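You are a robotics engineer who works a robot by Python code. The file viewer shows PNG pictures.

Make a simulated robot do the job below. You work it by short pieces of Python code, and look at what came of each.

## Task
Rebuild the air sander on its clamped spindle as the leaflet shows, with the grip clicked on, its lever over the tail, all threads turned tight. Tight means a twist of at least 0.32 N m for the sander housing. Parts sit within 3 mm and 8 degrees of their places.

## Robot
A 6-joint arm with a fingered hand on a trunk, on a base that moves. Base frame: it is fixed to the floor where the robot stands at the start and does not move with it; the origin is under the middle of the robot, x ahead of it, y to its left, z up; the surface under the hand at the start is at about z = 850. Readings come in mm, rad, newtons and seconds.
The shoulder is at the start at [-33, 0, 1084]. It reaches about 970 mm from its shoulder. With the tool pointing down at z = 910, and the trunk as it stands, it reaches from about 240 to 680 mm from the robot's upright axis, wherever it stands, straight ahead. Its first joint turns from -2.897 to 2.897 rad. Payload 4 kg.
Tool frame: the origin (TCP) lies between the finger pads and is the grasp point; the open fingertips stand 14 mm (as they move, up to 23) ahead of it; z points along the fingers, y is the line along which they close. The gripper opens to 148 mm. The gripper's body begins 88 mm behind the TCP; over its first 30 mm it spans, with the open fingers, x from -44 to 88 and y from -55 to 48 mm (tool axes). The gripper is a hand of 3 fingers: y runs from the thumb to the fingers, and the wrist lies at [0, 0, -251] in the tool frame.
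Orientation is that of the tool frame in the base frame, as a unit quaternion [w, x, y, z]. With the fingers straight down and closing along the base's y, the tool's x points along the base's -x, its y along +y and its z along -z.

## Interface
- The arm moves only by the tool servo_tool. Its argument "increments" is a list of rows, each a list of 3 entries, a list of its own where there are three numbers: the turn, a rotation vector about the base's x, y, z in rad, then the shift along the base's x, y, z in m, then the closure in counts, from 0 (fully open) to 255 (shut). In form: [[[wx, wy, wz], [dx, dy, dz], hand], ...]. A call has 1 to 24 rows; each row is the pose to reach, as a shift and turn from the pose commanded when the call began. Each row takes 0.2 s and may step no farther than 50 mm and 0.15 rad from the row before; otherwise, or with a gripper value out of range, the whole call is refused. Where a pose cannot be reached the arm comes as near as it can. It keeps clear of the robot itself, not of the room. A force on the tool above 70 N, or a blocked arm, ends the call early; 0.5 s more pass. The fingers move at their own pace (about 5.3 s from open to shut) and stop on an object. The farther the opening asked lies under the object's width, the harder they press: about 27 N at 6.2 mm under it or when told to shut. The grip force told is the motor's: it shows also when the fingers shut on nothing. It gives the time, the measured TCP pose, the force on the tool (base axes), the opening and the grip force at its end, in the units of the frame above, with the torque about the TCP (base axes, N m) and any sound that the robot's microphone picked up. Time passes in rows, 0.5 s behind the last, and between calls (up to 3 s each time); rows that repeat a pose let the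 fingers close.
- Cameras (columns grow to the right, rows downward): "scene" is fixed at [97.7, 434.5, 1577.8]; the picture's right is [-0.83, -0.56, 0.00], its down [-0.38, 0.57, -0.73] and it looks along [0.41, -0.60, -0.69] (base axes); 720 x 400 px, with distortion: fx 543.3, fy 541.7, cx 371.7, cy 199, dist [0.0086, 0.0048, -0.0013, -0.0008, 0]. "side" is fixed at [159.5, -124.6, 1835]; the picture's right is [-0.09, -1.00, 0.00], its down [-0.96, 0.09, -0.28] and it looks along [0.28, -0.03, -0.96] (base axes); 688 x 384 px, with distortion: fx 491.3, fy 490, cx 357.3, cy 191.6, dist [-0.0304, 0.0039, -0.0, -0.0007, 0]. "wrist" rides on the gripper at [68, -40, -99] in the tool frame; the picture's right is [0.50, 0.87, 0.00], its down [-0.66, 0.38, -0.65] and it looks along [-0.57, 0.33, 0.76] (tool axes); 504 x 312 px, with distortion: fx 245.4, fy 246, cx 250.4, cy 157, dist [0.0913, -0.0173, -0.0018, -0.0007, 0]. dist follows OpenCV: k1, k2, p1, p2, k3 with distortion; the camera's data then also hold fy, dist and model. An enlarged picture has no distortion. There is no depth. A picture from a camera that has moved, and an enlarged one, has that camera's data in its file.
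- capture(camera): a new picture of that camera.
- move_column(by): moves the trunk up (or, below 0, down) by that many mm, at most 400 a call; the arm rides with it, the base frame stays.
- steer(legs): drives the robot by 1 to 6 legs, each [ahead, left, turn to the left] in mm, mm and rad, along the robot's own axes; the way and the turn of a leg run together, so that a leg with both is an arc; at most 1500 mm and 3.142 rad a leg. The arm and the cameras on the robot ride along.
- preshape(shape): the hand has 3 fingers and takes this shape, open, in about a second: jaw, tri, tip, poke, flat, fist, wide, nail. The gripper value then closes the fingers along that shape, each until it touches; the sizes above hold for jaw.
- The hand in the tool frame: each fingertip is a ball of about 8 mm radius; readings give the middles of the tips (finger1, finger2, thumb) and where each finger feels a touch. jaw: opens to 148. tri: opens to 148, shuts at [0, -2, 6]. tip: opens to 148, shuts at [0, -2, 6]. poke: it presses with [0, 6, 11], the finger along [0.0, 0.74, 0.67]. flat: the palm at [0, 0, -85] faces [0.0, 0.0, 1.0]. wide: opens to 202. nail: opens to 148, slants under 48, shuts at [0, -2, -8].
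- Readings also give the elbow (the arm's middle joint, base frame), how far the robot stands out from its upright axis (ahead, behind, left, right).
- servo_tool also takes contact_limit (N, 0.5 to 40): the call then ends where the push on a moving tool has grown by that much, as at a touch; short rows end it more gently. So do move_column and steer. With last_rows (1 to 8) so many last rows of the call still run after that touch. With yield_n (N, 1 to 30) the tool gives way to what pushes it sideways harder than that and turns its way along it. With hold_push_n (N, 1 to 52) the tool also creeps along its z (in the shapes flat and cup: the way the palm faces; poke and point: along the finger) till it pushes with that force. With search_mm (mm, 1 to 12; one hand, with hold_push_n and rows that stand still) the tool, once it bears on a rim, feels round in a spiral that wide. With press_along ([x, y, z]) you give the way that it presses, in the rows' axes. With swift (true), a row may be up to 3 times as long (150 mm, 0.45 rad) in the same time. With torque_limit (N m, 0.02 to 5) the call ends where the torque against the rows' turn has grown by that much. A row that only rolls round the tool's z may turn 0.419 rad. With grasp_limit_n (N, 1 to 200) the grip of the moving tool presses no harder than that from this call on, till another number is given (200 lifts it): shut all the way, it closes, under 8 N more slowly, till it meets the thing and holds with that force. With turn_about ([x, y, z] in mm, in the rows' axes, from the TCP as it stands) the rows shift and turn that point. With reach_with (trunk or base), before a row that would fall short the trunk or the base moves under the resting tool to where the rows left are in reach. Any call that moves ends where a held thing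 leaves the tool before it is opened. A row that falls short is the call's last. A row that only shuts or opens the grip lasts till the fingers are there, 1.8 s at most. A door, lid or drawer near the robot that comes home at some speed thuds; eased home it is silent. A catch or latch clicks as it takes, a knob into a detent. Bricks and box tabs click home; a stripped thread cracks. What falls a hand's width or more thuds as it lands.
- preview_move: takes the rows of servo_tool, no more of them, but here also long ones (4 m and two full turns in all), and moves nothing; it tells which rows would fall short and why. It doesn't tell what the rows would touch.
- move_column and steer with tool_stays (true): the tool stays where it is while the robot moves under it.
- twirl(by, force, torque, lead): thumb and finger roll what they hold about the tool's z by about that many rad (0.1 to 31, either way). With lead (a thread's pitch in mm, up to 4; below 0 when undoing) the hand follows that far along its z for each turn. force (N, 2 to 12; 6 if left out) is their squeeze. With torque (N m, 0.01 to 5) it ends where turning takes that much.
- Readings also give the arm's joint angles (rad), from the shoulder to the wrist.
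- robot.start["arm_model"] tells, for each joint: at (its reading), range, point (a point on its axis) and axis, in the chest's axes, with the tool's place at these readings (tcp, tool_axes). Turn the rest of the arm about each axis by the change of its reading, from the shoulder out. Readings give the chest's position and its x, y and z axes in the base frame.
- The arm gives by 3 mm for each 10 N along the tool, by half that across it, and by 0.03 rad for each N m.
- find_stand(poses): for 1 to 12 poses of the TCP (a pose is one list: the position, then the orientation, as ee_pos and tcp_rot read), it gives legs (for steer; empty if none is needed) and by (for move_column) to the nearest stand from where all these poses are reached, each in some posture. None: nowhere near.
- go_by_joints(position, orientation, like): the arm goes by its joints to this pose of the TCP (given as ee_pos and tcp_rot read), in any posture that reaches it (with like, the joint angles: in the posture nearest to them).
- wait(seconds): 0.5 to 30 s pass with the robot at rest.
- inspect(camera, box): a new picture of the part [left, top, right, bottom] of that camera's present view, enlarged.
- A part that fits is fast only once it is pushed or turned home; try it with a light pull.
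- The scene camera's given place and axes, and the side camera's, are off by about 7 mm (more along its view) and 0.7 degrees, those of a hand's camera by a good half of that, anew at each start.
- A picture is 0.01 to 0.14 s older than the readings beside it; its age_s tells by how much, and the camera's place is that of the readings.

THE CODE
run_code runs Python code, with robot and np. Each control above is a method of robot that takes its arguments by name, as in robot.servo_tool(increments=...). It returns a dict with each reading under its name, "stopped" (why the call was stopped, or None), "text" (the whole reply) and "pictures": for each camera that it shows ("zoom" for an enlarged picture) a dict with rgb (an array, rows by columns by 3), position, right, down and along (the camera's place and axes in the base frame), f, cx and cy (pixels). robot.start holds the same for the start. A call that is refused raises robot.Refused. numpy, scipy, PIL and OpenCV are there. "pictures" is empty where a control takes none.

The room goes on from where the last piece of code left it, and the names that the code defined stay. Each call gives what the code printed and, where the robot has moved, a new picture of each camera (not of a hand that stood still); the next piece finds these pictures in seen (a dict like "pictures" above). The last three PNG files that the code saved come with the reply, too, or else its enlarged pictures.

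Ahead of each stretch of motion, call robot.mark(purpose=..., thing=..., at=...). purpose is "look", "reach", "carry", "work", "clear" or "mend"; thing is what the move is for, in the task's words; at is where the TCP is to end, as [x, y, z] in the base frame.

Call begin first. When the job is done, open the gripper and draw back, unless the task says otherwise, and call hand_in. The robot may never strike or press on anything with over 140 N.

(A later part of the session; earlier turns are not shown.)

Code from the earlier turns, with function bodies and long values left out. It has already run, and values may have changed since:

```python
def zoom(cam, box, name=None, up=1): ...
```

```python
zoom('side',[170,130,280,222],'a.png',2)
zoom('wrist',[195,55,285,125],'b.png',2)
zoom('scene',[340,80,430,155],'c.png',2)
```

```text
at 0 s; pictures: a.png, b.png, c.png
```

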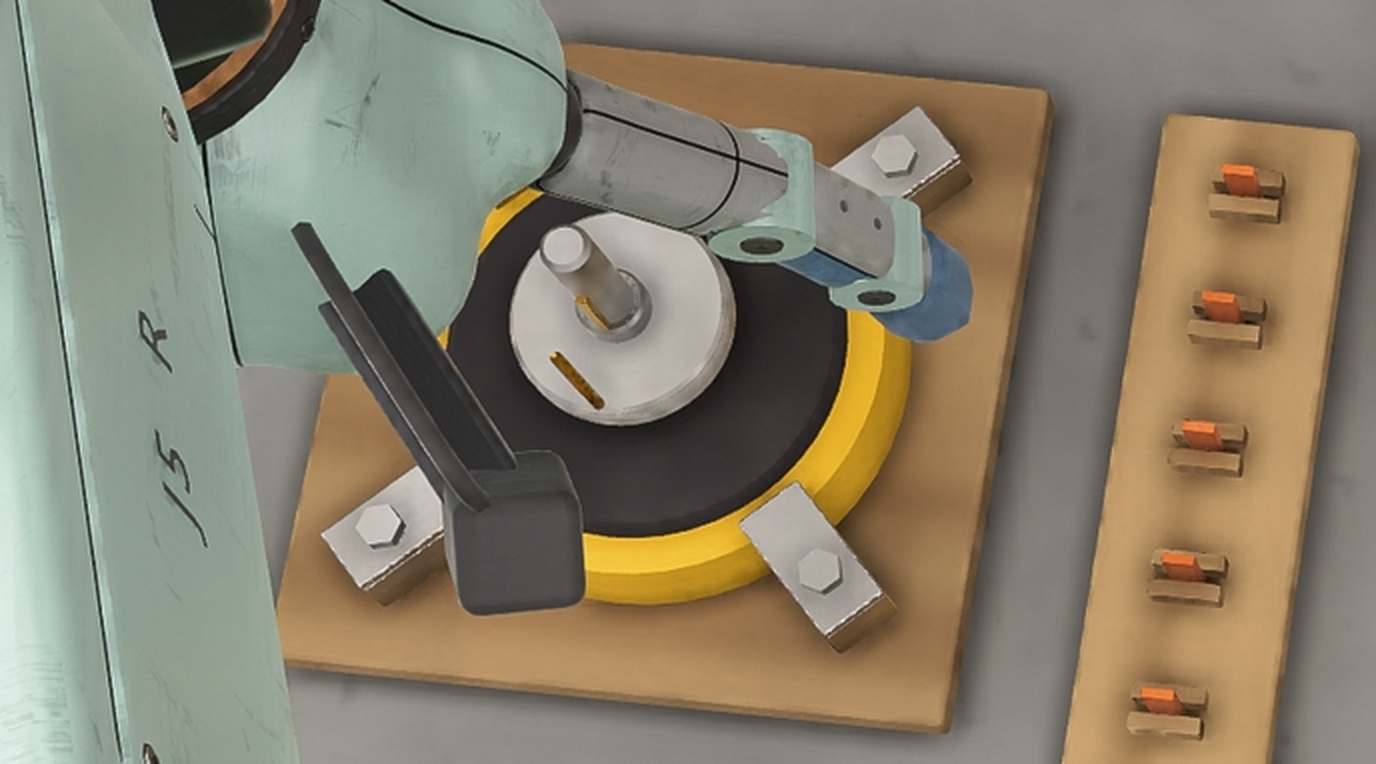

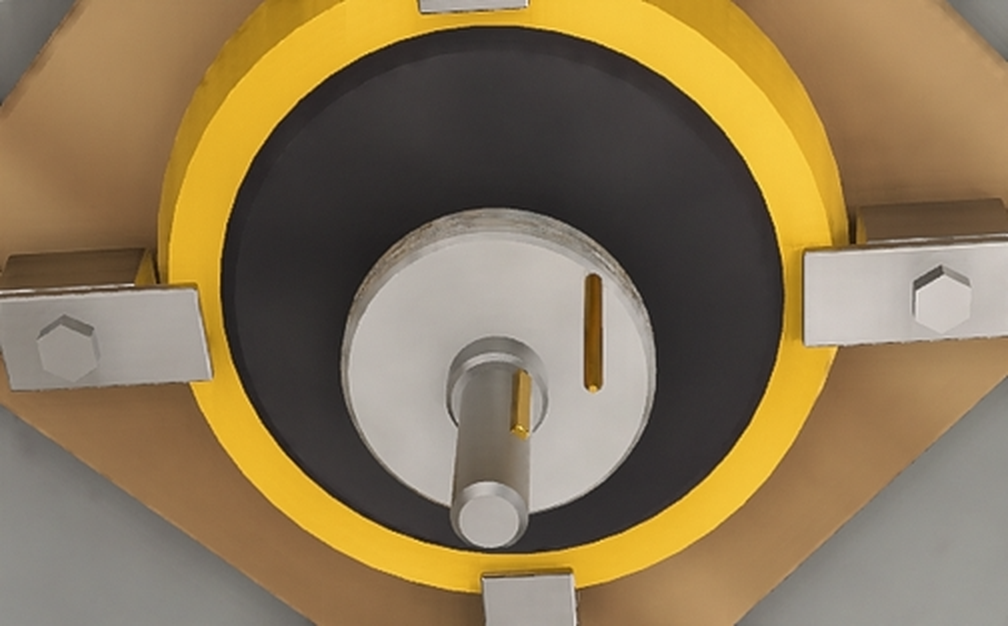

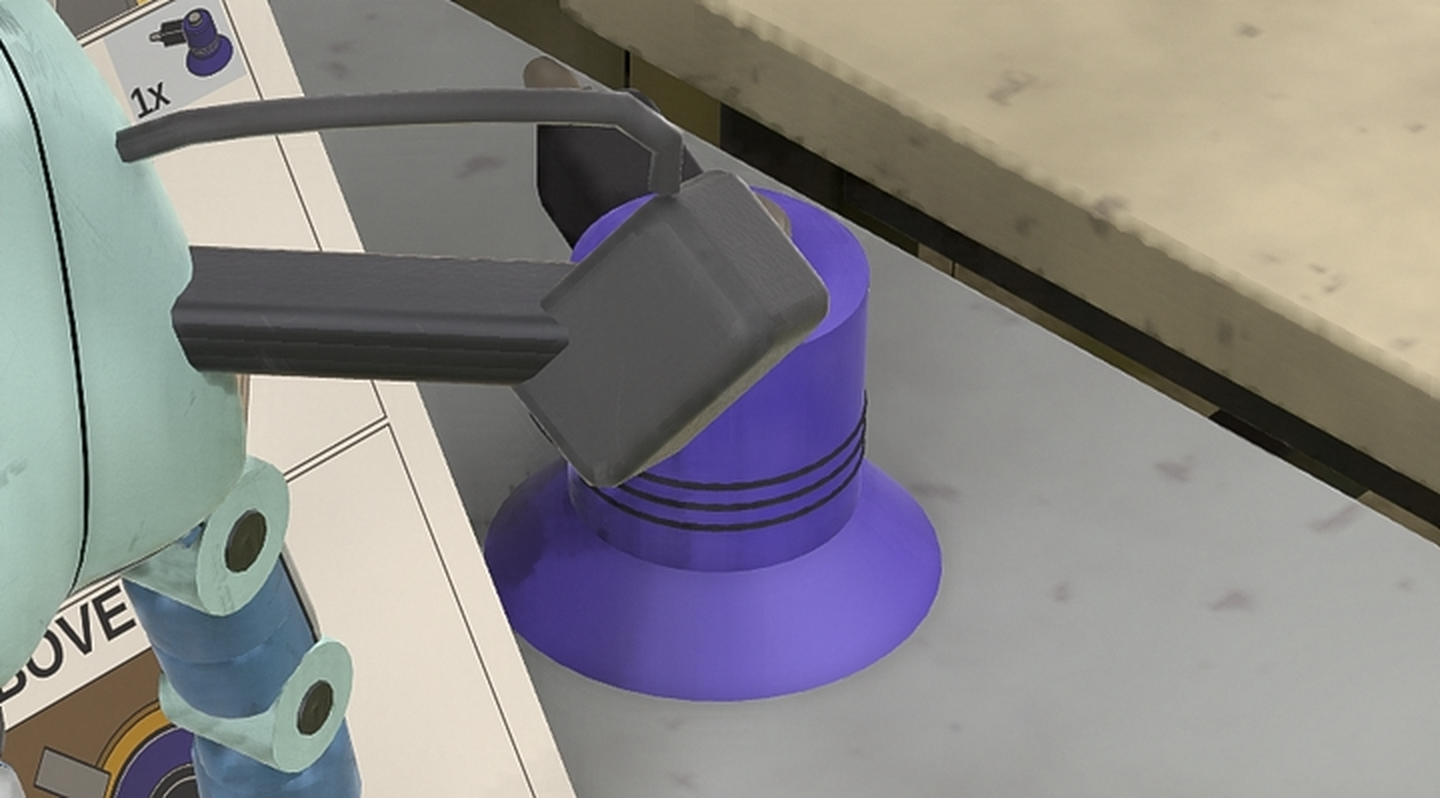

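```python
lib = r'''
import numpy as np, cv2, pickle, time
from PIL import Image, ImageDraw
from scipy.spatial.transform import Rotation as Rot
from scipy.optimize import least_squares
from scipy.ndimage import map_coordinates, gaussian_filter
SIZE={'scene':(720,400),'side':(688,384),'wrist':(504,312)}
CAL={'scene':np.zeros(7),'side':np.zeros(7),'wrist':np.zeros(7)}
def q2R(q): return Rot.from_quat([q[1],q[2],q[3],q[0]]).as_matrix()
def R2q(R):
    q=Rot.from_matrix(R).as_quat(); return [float(q[3]),float(q[0]),float(q[1]),float(q[2])]
def rv(w): return Rot.from_rotvec(w).as_matrix()
class View:
    def __init__(s,cam,rgb,f,cx,cy,p):
        s.cam=cam; s.rgb=rgb; s.f=f; s.cx=cx; s.cy=cy
        M=np.array([p['right'],p['down'],p['along']],float).T
        U,_,Vt=np.linalg.svd(M); s.R0=U@Vt; s.t0=np.array(p['position'],float); s.own=np.zeros(6); s.st=None
    def pose(s):
        c=CAL[s.cam]
        R=s.R0@rv(c[:3]); t=s.t0+s.R0@c[3:6]
        if s.own.any():
            o=np.array(s.st['ee_pos']); D=rv(s.own[:3]); R=D@R; t=o+D@(t-o)+s.own[3:]
        return R,t
    def proj(s,P):
        R,t=s.pose(); Q=(np.asarray(P,float)-t)@R; f=s.f*(1+CAL[s.cam][6])
        return np.stack([f*Q[...,0]/Q[...,2]+s.cx,f*Q[...,1]/Q[...,2]+s.cy],-1)
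    def ray(s,uv):
        R,t=s.pose(); uv=np.asarray(uv,float); f=s.f*(1+CAL[s.cam][6])
        d=np.stack([(uv[...,0]-s.cx)/f,(uv[...,1]-s.cy)/f,np.ones(uv.shape[:-1])],-1)@R.T
        return t,d/np.linalg.norm(d,axis=-1,keepdims=True)
    def onz(s,uv,z):
        t,d=s.ray(uv); return t+d*((z-t[2])/d[...,2])[...,None]
def mosaic(robot,cam,box,k=6):
    W,H=SIZE[cam]; tw,th=W/k,H/k
    l,t,r,b=box; l=max(0,l);t=max(0,t);r=min(W,r);b=min(H,b)
    def starts(a,b_,w,M):
        if b_-a<=w: return [min(max(0,(a+b_-w)/2),M-w)]
        n=int(np.ceil((b_-a-w)/(w*0.88)))+1
        return list(np.linspace(a,b_-w,n))
    tiles=[]
    for y in starts(t,b,th,H):
        for x in starts(l,r,tw,W):
            bx=[int(round(x)),int(round(y)),min(W,int(round(x))+int(round(tw))),min(H,int(round(y))+int(round(th)))]
            tiles.append(robot.inspect(camera=cam,box=bx)['pictures']['zoom'])
    if len(tiles)==1:
        p=tiles[0]; return View(cam,p['rgb'],p['f'],p['cx'],p['cy'],p)
    F=float(np.median([p['f'] for p in tiles]))
    ex=np.array([[(-p['cx'])/p['f']*F,(-p['cy'])/p['f']*F,(p['rgb'].shape[1]-1-p['cx'])/p['f']*F,(p['rgb'].shape[0]-1-p['cy'])/p['f']*F] for p in tiles])
    x0,y0=np.floor(ex[:,:2].min(0)); x1,y1=np.ceil(ex[:,2:].max(0))
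    w,h=int(x1-x0+1),int(y1-y0+1)
    acc=np.zeros((h,w,3),np.float32); ws=np.zeros((h,w),np.float32)
    for p in tiles:
        s=F/p['f']; A=np.array([[s,0,-p['cx']*s-x0],[0,s,-p['cy']*s-y0]])
        hh,ww=p['rgb'].shape[:2]
        wt=(np.minimum(np.arange(hh)+.01,hh-1-np.arange(hh)+.01)[:,None].clip(0,30)*np.minimum(np.arange(ww)+.01,ww-1-np.arange(ww)+.01)[None].clip(0,30)).astype(np.float32)
        wt=cv2.warpAffine(wt,A,(w,h))
        acc+=cv2.warpAffine(p['rgb'].astype(np.float32),A,(w,h),flags=cv2.INTER_CUBIC,borderMode=cv2.BORDER_REPLICATE)*wt[...,None]; ws+=wt
    return View(cam,(acc/np.maximum(ws,1e-6)[...,None]).clip(0,255).astype(np.uint8),F,-x0,-y0,tiles[0])
def tri(obs):
    A=np.zeros((3,3));b=np.zeros(3);L=[]
    for v,uv in obs:
        t,d=v.ray(uv); M=np.eye(3)-np.outer(d,d); A+=M; b+=M@t; L.append((M,t))
    P=np.linalg.solve(A,b)
    return P,[float(np.linalg.norm(M@(P-t))) for M,t in L]
def show(v,name,box=None,up=1,curves=(),pts=(),grid=0,gamma=1):
    h,w=v.rgb.shape[:2]
    l,t,r,b=[int(x) for x in (box if box is not None else (0,0,w,h))]
    a=v.rgb
    if gamma!=1: a=(255*(a/255.)**gamma).astype(np.uint8)
    im=Image.fromarray(a).crop((l,t,r,b)); im=im.resize((int((r-l)*up),int((b-t)*up)),Image.BICUBIC)
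    d=ImageDraw.Draw(im); T=lambda p:((p[0]-l+.5)*up-.5,(p[1]-t+.5)*up-.5)
    if grid:
        for x in range((l//grid+1)*grid,r,grid):
            X=T((x,0))[0]; d.line([(X,0),(X,8)],fill='cyan'); d.text((X+2,8),str(x),fill='cyan')
            for y in range((t//grid+1)*grid,b,grid):
                Y=T((0,y))[1]; d.line([(X-2,Y),(X+2,Y)],fill='cyan'); d.line([(X,Y-2),(X,Y+2)],fill='cyan')
        for y in range((t//grid+1)*grid,b,grid):
            Y=T((0,y))[1]; d.text((2,Y-5),str(y),fill='cyan')
    for c in curves:
        for p in v.proj(c): d.point(T(p),fill=(0,255,0))
    for p in pts:
        X,Y=T(p); d.ellipse([X-1,Y-1,X+1,Y+1],fill=(255,0,0))
    if name: im.save(name)
    return im
def circ(c,r,a0=0,a1=360,n=120):
    a=np.radians(np.linspace(a0,a1,n)); return np.array(c,float)+np.stack([r*np.cos(a),r*np.sin(a),0*a],-1)
def seg(a,b,n=30): return np.linspace(np.array(a,float),np.array(b,float),n)
def around(v,P,mm):
    R,t=v.pose(); u=v.proj(P); s=mm*v.f/((np.array(P)-t)@R[:,2]); return (u[0]-s,u[1]-s,u[0]+s,u[1]+s)
def hcat(ims,name):
    h=max(i.height for i in ims); o=Image.new('RGB',(sum(i.width for i in ims),h)); x=0
    for i in ims: o.paste(i,(x,0)); x+=i.width
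    o.save(name); return o
'''
open('lib.py','w').write(lib); exec(lib)
np.set_printoptions(precision=3,suppress=True,linewidth=160)
t=time.time()
S0=mosaic(robot,'scene',[95,40,560,400]); print(time.time()-t)
D0=mosaic(robot,'side',[165,0,520,310]); print(time.time()-t)
W0=mosaic(robot,'wrist',[40,0,330,260]); W0.st=robot.start; print(time.time()-t)
for v in (S0,D0,W0): print(v.rgb.shape,v.f,v.cx,v.cy,v.t0)
show(S0,'a.png',up=.5,grid=200);show(D0,'b.png',up=.6,grid=200);show(W0,'c.png',up=.7,grid=200)
print({k:v for k,v in robot.start['pictures']['wrist'].items() if k!='rgb'})
```

```text
23.818989753723145
39.32687711715698
49.629316091537476
(2140, 2762, 3) 3219.8 1641.0 944.0 [  97.7  434.5 1577.8]
(1855, 2130, 3) 2908.9 1153.0 1148.0 [ 159.5 -124.6 1835. ]
(1543, 1711, 3) 1491.8000000000002 1230.0 924.0 [ 352.8   52.8 1247.2]
{'position': array([ 352.8,   52.8, 1247.2]), 'right': array([-0.5  ,  0.866,  0.001]), 'down': array([0.655, 0.377, 0.654]), 'along': array([ 0.566,  0.328, -0.756]), 'f': 245.4, 'cx': 250.4, 'cy': 157.0, 'fy': 246.0, 'dist': array([ 0.091, -0.017, -0.002, -0.001,  0.   ]), 'model': 'radial', 'age_s': 0.032}
at 0 s; pictures: a.png, b.png, c.png
```

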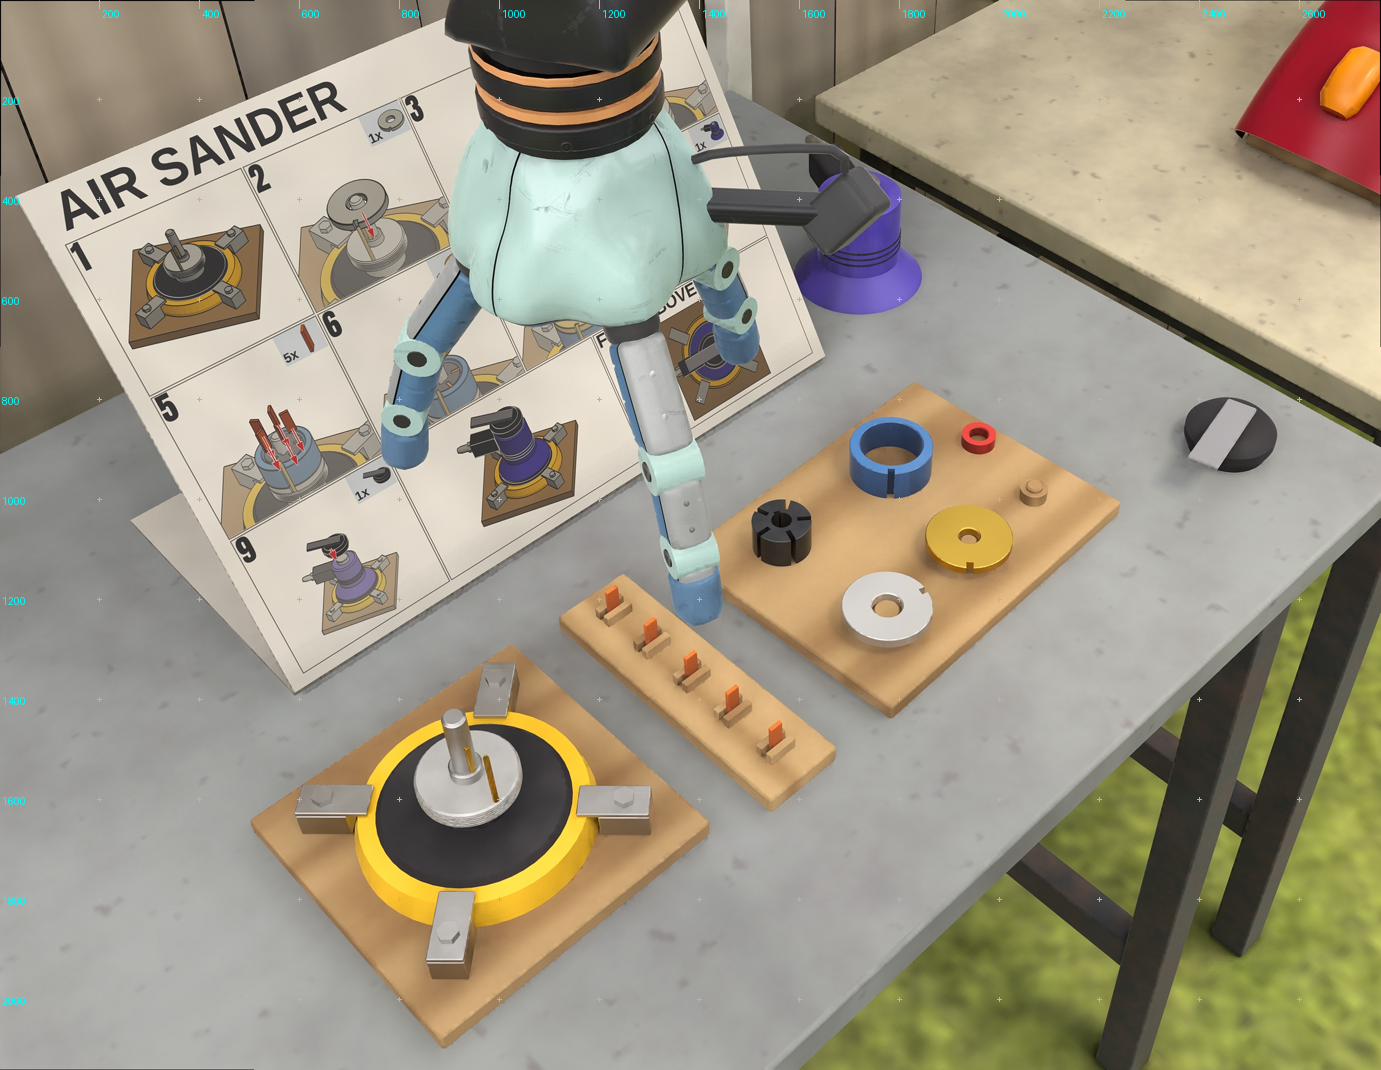

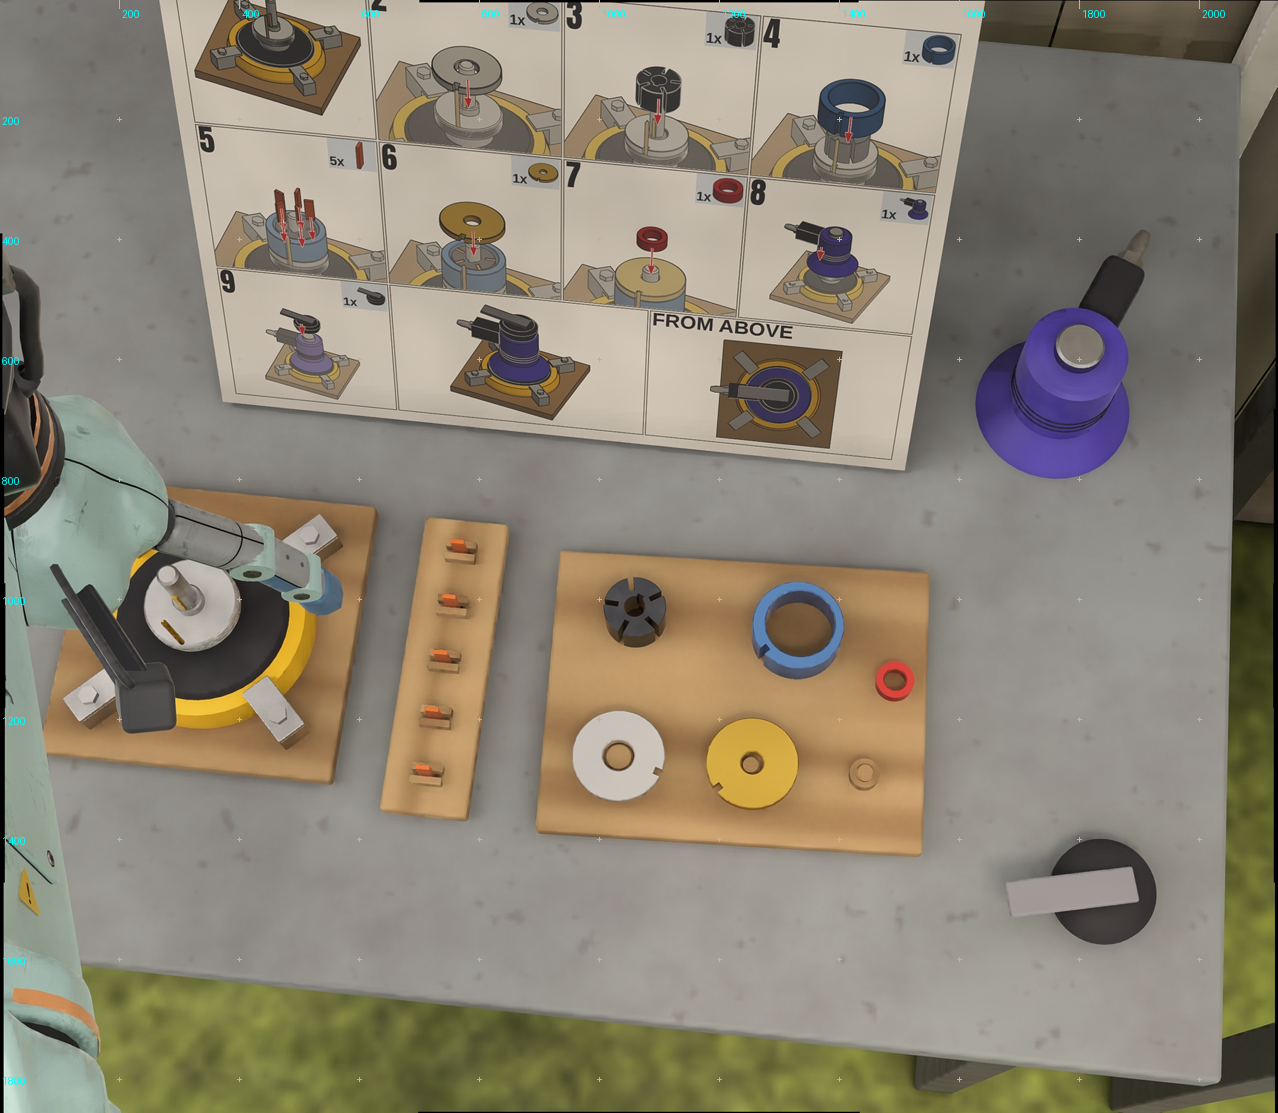

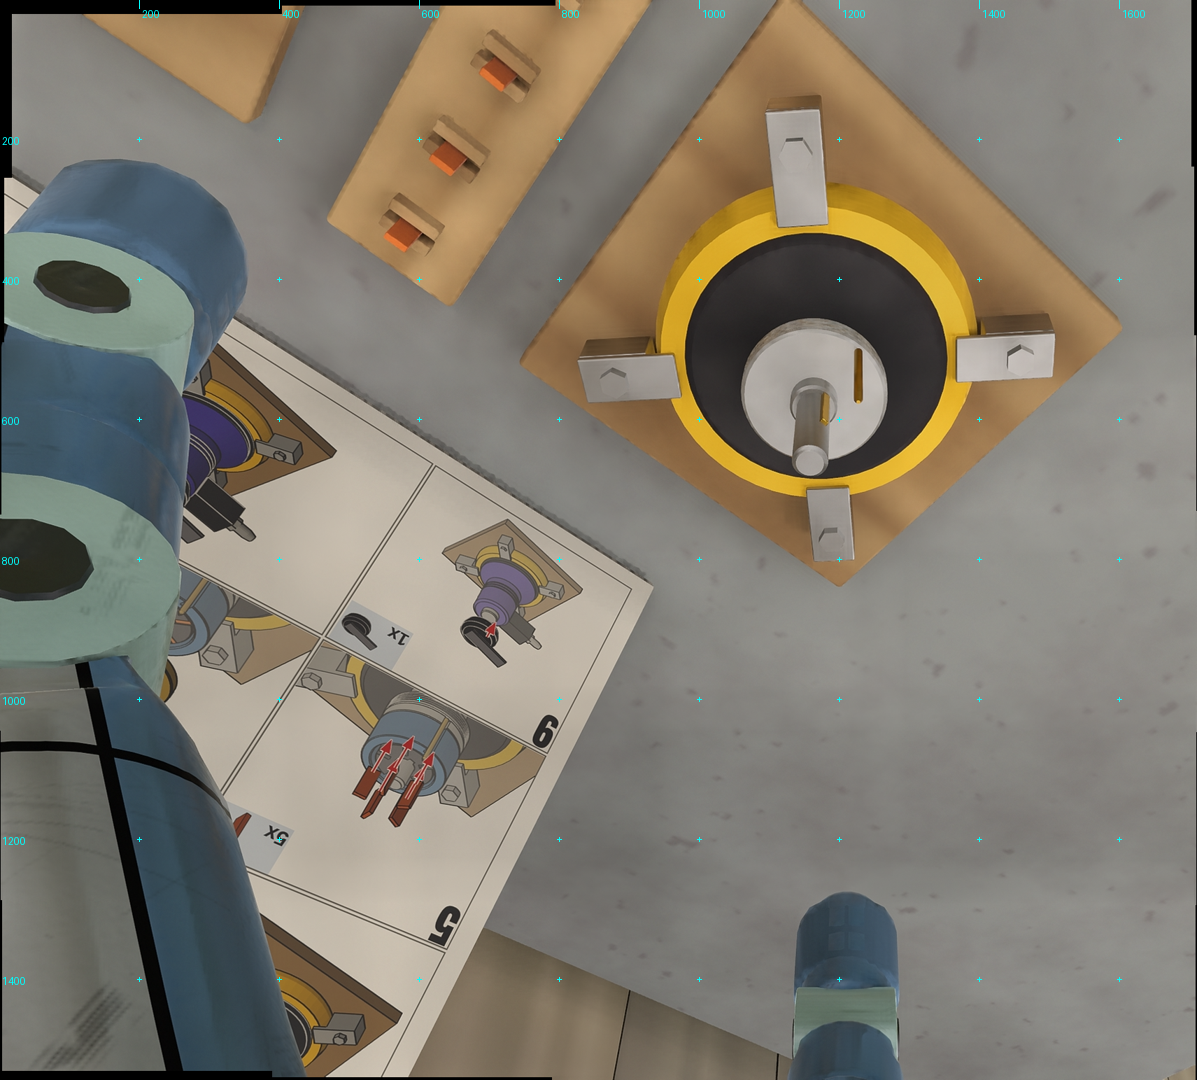

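```python
s=lambda x,y:(S0,np.array([x,y])/.5); d=lambda x,y:(D0,np.array([x,y])/.6); w=lambda x,y:(W0,np.array([x,y])/.7)
PT={'sp':[s(453.5,716.5),d(167.5,574),w(810,461)],
'b1':[s(495,677),d(311.5,536),w(612,384)],
'b2':[s(623,797),d(281,720),w(796,153)],
'b3':[s(448,932),d(89,694),w(1021,361)],
'b4':[s(322,796),w(831,541)],
'll':[s(296,693),d(223,402),w(654,587)],
'lr':[s(824,356),d(905,470)],
'white':[s(887,605),d(618,755)],'yel':[s(969,536),d(752,762)],'red':[s(979,434),d(894,679)],
'rotor':[s(781.5,519),d(634,605)],'blue':[s(891,449),d(798,625)],
'v1':[s(611,588),d(457,542),w(399,248)],'v5':[s(775,724),d(422,766)],
'pin':[s(487,757),d(162,622),w(858,400)],'pinb':[s(496,800),d(181,642),w(858,351)],
'l1':[s(1189,459),d(1006,883)],'l2':[s(1217,471),d(1012,917)],'l3':[s(1229,398),d(1133,867)],'l4':[s(1257,407),d(1139,900)]}
for k,o in PT.items(): print(k,*tri(o))
names=list(PT)
def res(x):
    for i,c in enumerate(['scene','side','wrist']): CAL[c][:6]=x[6*i:6*i+6]
    P=x[18:].reshape(-1,3); r=[]
    for k,p in zip(names,P):
        for v,uv in PT[k]: r+=list((v.proj(p)-uv)/2)
    for i,sc in enumerate([1,1,.55]):
        r+=list(x[6*i:6*i+3]/(.008*sc))+list(x[6*i+3:6*i+6]/(np.array([4,4,7])*sc))
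    g=dict(zip(names,P))
    r+=[(g['b1'][2]-g[k][2])/.3 for k in('b2','b3','b4')]+[(g['ll'][2]-g['lr'][2])/.3]
    return np.array(r)
x0=np.r_[np.zeros(18),np.concatenate([tri(PT[k])[0] for k in names])]
o=least_squares(res,x0,x_scale='jac'); res(o.x); print(CAL,o.cost)
for k,oo in PT.items(): print(k,tri(oo)[0],np.array(tri(oo)[1]))
```

```text
sp [512.946 128.443 950.067] [5.972998733510372, 6.778392371500706, 1.7435499606887603]
b1 [555.3    64.025 885.724] [6.893712846899345, 8.12677649838569, 1.7686106298553126]
b2 [448.218  85.416 882.745] [7.026464247317723, 9.7661469241425, 2.8153004317064174]
b3 [471.51  192.946 881.696] [5.014111134996983, 7.285784354599358, 2.5557275052421757]
b4 [585.131 171.768 879.505] [2.077386450514213, 2.0773864505144273]
ll [659.466 120.538 857.628] [7.090061519078612, 7.678175706249763, 2.0711543359104114]
lr [ 573.797 -289.096  863.558] [8.01350419369101, 8.013504193691084]
white [ 407.093 -103.621  881.895] [6.437094523063334, 6.437094523063464]
yel [ 396.089 -178.493  881.623] [6.322161940920827, 6.3221619409207825]
red [ 438.191 -264.508  878.516] [6.511124346137219, 6.511124346137132]
rotor [ 492.356 -119.764  890.56 ] [6.594264588249307, 6.594264588249447]
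blue [ 472.856 -212.401  887.115] [6.5679948246481885, 6.567994824648154]
v1 [542.202 -19.381 889.31 ] [6.572396993192509, 8.367254988508952, 2.016038366271107]
v5 [409.153   5.932 887.287] [6.129989435168046, 6.129989435167927]
pin [489.027 133.444 941.713] [5.1771670049362415, 6.899045507040716, 2.566816133127273]
pinb [489.459 133.458 905.561] [5.57538663864415, 7.10830625706498, 2.349399417952964]
l1 [ 313.756 -310.352  886.519] [5.907847334845003, 5.90784733484502]
l2 [ 295.011 -311.199  885.458] [5.860548170072806, 5.860548170072758]
l3 [ 316.947 -381.685  884.365] [6.377492801698167, 6.377492801698311]
l4 [ 297.977 -381.614  886.035] [6.040513771327298, 6.040513771327305]
{'scene': array([-0.009,  0.001,  0.002,  0.577,  0.271,  2.924,  0.   ]), 'side': array([ 0.01 ,  0.   ,  0.002,  0.259,  0.373, -2.28 ,  0.   ]), 'wrist': array([ 0.003, -0.   , -0.001,  0.13 ,  0.311,  0.528,  0.   ])} 20.8094970102635
sp [519.562 129.593 939.973] [0.065 0.37  0.388]
b1 [564.115  63.763 871.807] [0.463 0.581 0.398]
b2 [453.76   85.898 870.911] [1.752 1.977 0.36 ]
b3 [476.8   195.015 872.247] [0.42  0.768 0.584]
b4 [586.36  173.23  871.651] [0.247 0.247]
ll [670.584 121.339 843.544] [0.28  0.318 0.439]
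lr [ 585.077 -296.918  843.98 ] [0.515 0.515]
white [ 413.874 -106.166  867.035] [0.078 0.078]
yel [ 402.785 -182.4    865.648] [0.173 0.173]
red [ 446.001 -270.635  860.703] [0.227 0.227]
rotor [ 500.806 -123.073  875.168] [0.288 0.288]
blue [ 481.197 -217.519  870.25 ] [0.285 0.285]
v1 [551.055 -21.691 874.447] [0.331 0.69  0.646]
v5 [415.811   5.133 874.071] [0.313 0.313]
pin [495.016 134.708 931.839] [0.53  0.603 0.421]
pinb [495.609 134.728 894.811] [0.103 0.625 0.541]
l1 [ 319.018 -316.713  868.792] [0.192 0.192]
l2 [ 299.908 -317.446  867.801] [0.159 0.159]
l3 [ 322.399 -390.05   865.106] [0.266 0.266]
l4 [ 303.013 -389.803  866.964] [0.024 0.024]
at 0 s; pictures: none, as the robot has not moved
```

```python
lib2 = r'''
def prep(v,sig=0.8):
    if getattr(v,'g',None) is None:
        a=np.sqrt(v.rgb.astype(np.float32)/255.+.01)*255
        v.g=np.stack([gaussian_filter(a[...,i],sig) for i in range(3)],-1)
    return v.g
def find_edges(v,P,rng=4,thr=2.5,pol=None,near=0.0):
    g=prep(v); uv=v.proj(P); T=np.gradient(uv,axis=0); T/=np.linalg.norm(T,axis=1,keepdims=True)+1e-9
    N=np.stack([-T[:,1],T[:,0]],-1); s=np.arange(-rng-1,rng+1.01,.25)
    pr=0
    for k in (-1.5,0,1.5):
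        X=uv[:,None]+N[:,None]*s[None,:,None]+k*T[:,None]
        pr=pr+np.stack([map_coordinates(g[...,i],[X[...,1],X[...,0]],order=1,mode='nearest') for i in range(3)],-1)/3
    d=pr[:,4:]-pr[:,:-4]; ss=s[2:-2]
    m=np.linalg.norm(d,axis=-1)/1.732 if pol is None else (d@np.array(pol,float))/np.linalg.norm(pol)/1.732
    mw=m*np.exp(-near*(ss/rng)**2)
    j=mw.argmax(1); i=np.arange(len(j)); ok=(j>1)&(j<len(ss)-2)&(m[i,j]>thr)
    h,w=g.shape[:2]; ok&=(uv[:,0]>rng+3)&(uv[:,1]>rng+3)&(uv[:,0]<w-rng-4)&(uv[:,1]<h-rng-4)
    off=np.zeros(len(j))
    for a in np.where(ok)[0]:
        lo,hi=max(0,j[a]-5),min(len(ss),j[a]+6); ww=np.clip(m[a,lo:hi]-.6*m[a,j[a]],0,None); off[a]=(ww*ss[lo:hi]).sum()/ww.sum()
    return ok,uv+N*off[:,None],N
def sil(v,c,r,z0,z1,side,n=20):
    t=v.pose()[1]; d=t[:2]-np.array(c[:2]); D=np.linalg.norm(d); a=np.arctan2(d[1],d[0])+side*np.arccos(r/D)
    p=np.array(c[:2])+r*np.array([np.cos(a),np.sin(a)]); return seg([*p,z0],[*p,z1],n)
def azi(v,c):
    t=v.pose()[1]; return np.degrees(np.arctan2(t[1]-c[1],t[0]-c[0]))
def loc(c,ang,u,w,z):
    a=np.radians(ang); return np.array([c[0]+u*np.cos(a)-w*np.sin(a),c[1]+u*np.sin(a)+w*np.cos(a),z])
class Cv:
    def __init__(s,v,fn,w=1.,pol=None,thr=2.5,name='',mask=None): s.v=v; s.fn=fn; s.w=w; s.pol=pol; s.thr=thr; s.name=name; s.mask=mask
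    def find(s,G,rng,near=0.):
        P=s.fn(G,s.v); s.ok,s.e,s.n=find_edges(s.v,P,rng,s.thr,s.pol,near)
        if s.mask is not None: s.ok&=s.mask(G,s.v,P)
    def res(s,G): return (((s.v.proj(s.fn(G,s.v))-s.e)*s.n).sum(1))[s.ok]
def fit(G,free,cvs,rngs=(6,3,2),cams=(),extra=None,own=(),verbose=True,fs=.6,near=.5,freef=False):
    nc=7 if freef else 6
    def put(x):
        for k,a in zip(free,x): G[k]=float(a)
        n=len(free)
        for c in cams: CAL[c][:nc]=x[n:n+nc]*np.array([.01]*3+[1]*3+[.01])[:nc]; n+=nc
        for v in own: v.own[:]=x[n:n+6]*np.array([.01]*3+[1]*3); n+=6
    def f(x):
        put(x); r=[]
        for c in cvs:
            e=c.res(G); r.append(np.sign(e)*fs*np.sqrt(np.log1p((e/fs)**2))*c.w)
        for c in cams:
            sc=.55 if c=='wrist' else 1
            r.append((CAL[c]/np.r_[np.array([.008]*3+[4,4,7])*sc,.005])[:nc])
        for v in own: r.append(v.own/getattr(v,'sig',np.array([.0007]*3+[.12]*3)))
        if extra: r.append(np.array(extra(G),float))
        return np.concatenate(r)
    x=np.r_[[G[k] for k in free],*[(CAL[c]/np.array([.01]*3+[1]*3+[.01]))[:nc] for c in cams],*[v.own/np.array([.01]*3+[1]*3) for v in own]]
    def jac(x):
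        f0=f(x); J=np.empty((len(f0),len(x)))
        for i in range(len(x)):
            y=x.copy(); y[i]+=1e-4; J[:,i]=(f(y)-f0)/1e-4
        return J
    for rng in rngs:
        put(x)
        if rng:
            for c in cvs: c.find(G,rng,near)
        o=least_squares(f,x,jac=jac,max_nfev=25,x_scale='jac'); x=o.x
    put(x)
    try: sd=np.sqrt(np.diag(np.linalg.pinv(o.jac.T@o.jac)))
    except Exception: sd=np.zeros(len(x))
    if verbose:
        print(' '.join(f'{k}={G[k]:.2f}({e:.2f})' for k,e in zip(free,sd)))
        for i,c in enumerate(cams): print(c,CAL[c]*np.array([1e3]*3+[1]*3+[1e3]),sd[len(free)+nc*i:len(free)+nc*i+nc])
        if verbose>1: print(' '.join(f'{c.name}/{c.v.cam[:2]}:{c.ok.sum()}:{np.median(c.res(G)) if c.ok.any() else 0:.2f}/{np.median(abs(c.res(G))) if c.ok.any() else 0:.2f}' for c in cvs))
    return o
def over(G,cvs,views,P,mm,name,size=560,gamma=1,pts=False):
    ims=[]
    for v in views:
        b=around(v,P,mm)
        ims.append(show(v,None,b,size/(b[2]-b[0]),[c.fn(G,v) for c in cvs if c.v is v],[p for c in cvs if pts and c.v is v and hasattr(c,'ok') for p in c.e[c.ok]],gamma=gamma))
    return hcat(ims,name)
'''
open('lib2.py','w').write(lib2); exec(lib2)
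c=[519.56,129.6]
cv=[Cv(v,(lambda G,v,r=r,z=z:circ([*c,z],r))) for v in (S0,D0,W0) for r,z in [(4.5,940),(6,938.5),(25.5,895),(27,893.5),(9,895),(52,868)]]
over({},cv,[S0,D0,W0],[*c,900],62,'a.png',size=650)
over({},[],[S0,W0],[*c,912],36,'b.png',size=900)
```

```text
at 0 s; pictures: a.png, b.png
```

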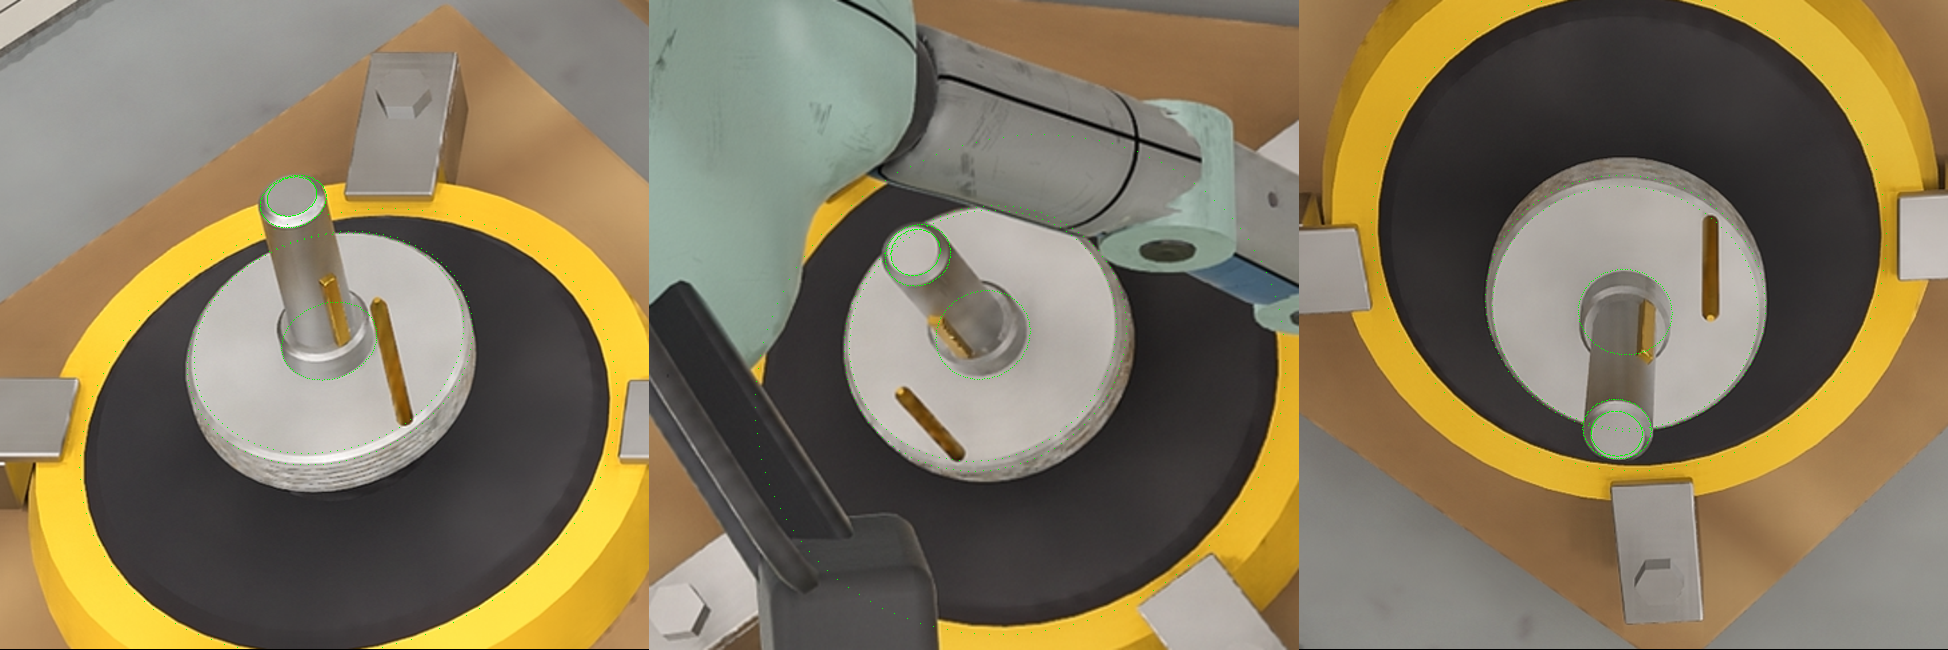

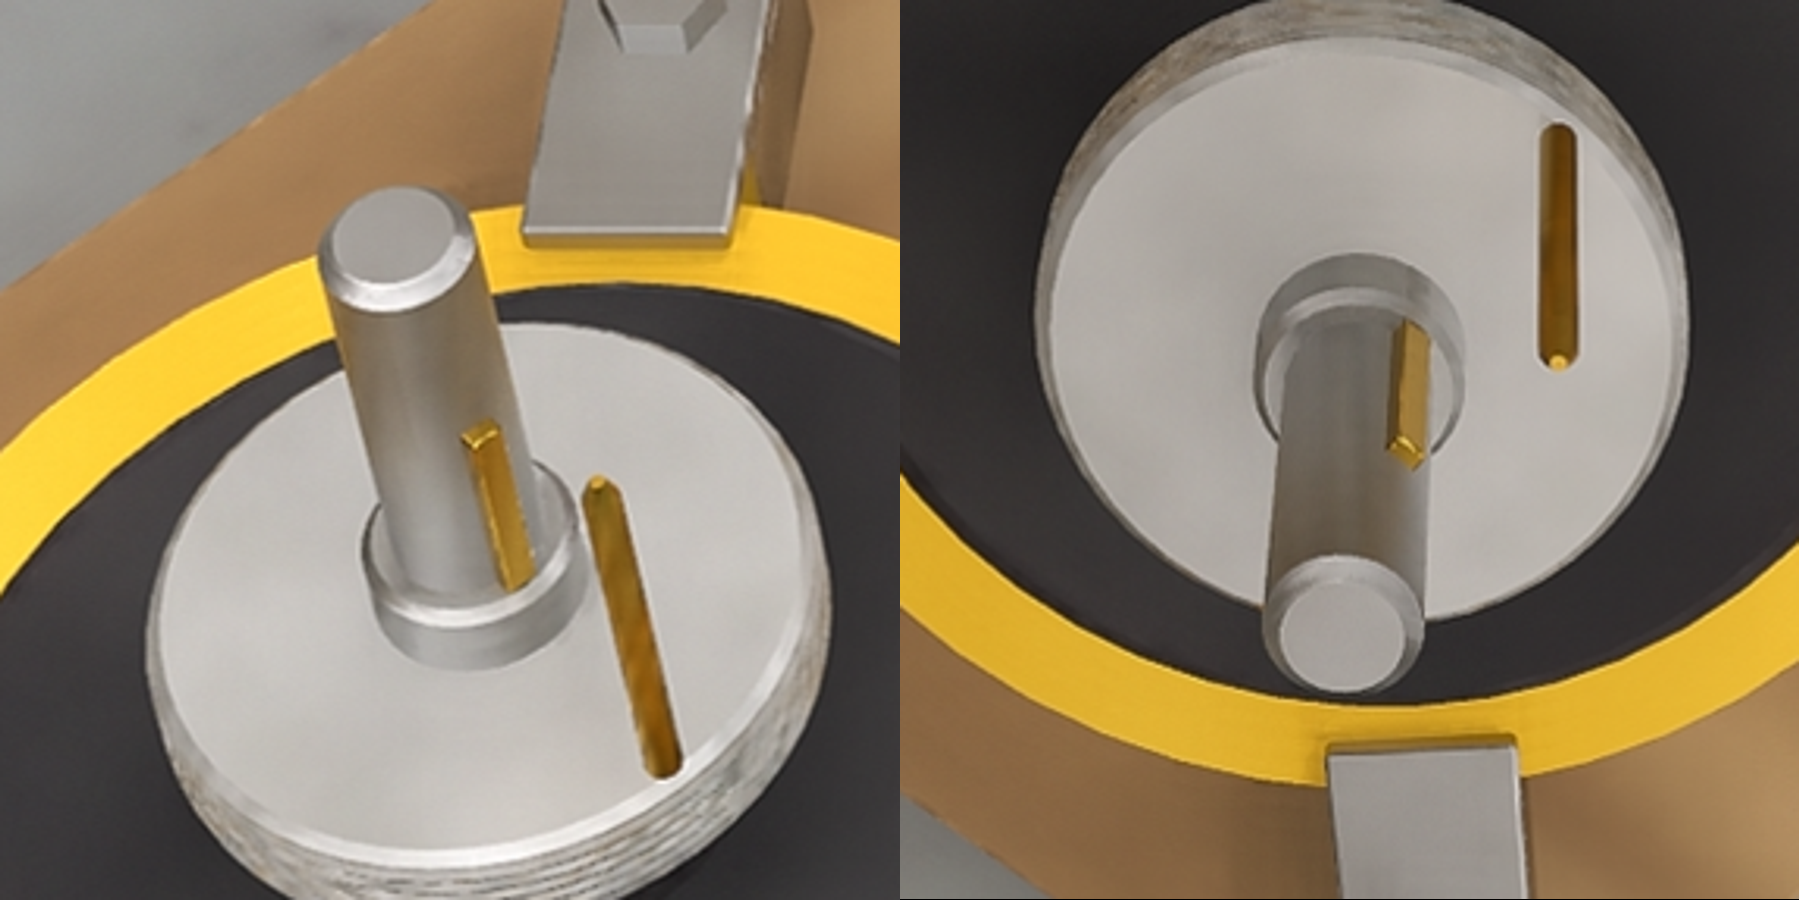

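```python
G=dict(sx=519.56,sy=129.6,zt=940,zf=895,rf=26,rt=4.6,rs=6,rb=53.3,zb=865,pa=168,pr=24.5,prad=1.5,
 wx=413.9,wy=-106.2,wz=867,wr=26,wh=8.8,yx=402.8,yy=-182.4,yz=865.7,yr=26,yh=6.8,
 bx=481,by=-217.3,bz=875,br=26,bi=19.5,box=0,boy=0,rx=500.8,ry=-123,rz=875.2,rr=18,ri=6.3,ex=446,ey=-270.6,ez=860,er=11,ei=6.5,tz=851)
cv=[]
for v in (S0,D0):
    for p,rs in [('w',['wr','wh']),('y',['yr','yh']),('b',['br','bi']),('r',['rr','ri']),('e',['er','ei'])]:
        for r in rs: cv.append(Cv(v,(lambda G,v,p=p,r=r:circ([G[p+'x'],G[p+'y'],G[p+'z']],G[r],n=90)),name=r))
ims=[]
rows=[]
for p in 'wybre':
    rows.append(over(G,cv,[S0,D0],[G[p+'x'],G[p+'y'],G[p+'z']-5],G[p+'r']+8,'t.png',size=420))
def grid(rows,name,nc=2):
    w=max(r.width for r in rows);h=max(r.height for r in rows)
    o=Image.new('RGB',(w*nc,h*((len(rows)+nc-1)//nc)))
    for i,r in enumerate(rows): o.paste(r,((i%nc)*w,(i//nc)*h))
    o.save(name)
import os; os.remove('t.png')
grid(rows,'a.png')
```

```text
at 0 s; pictures: a.png
```

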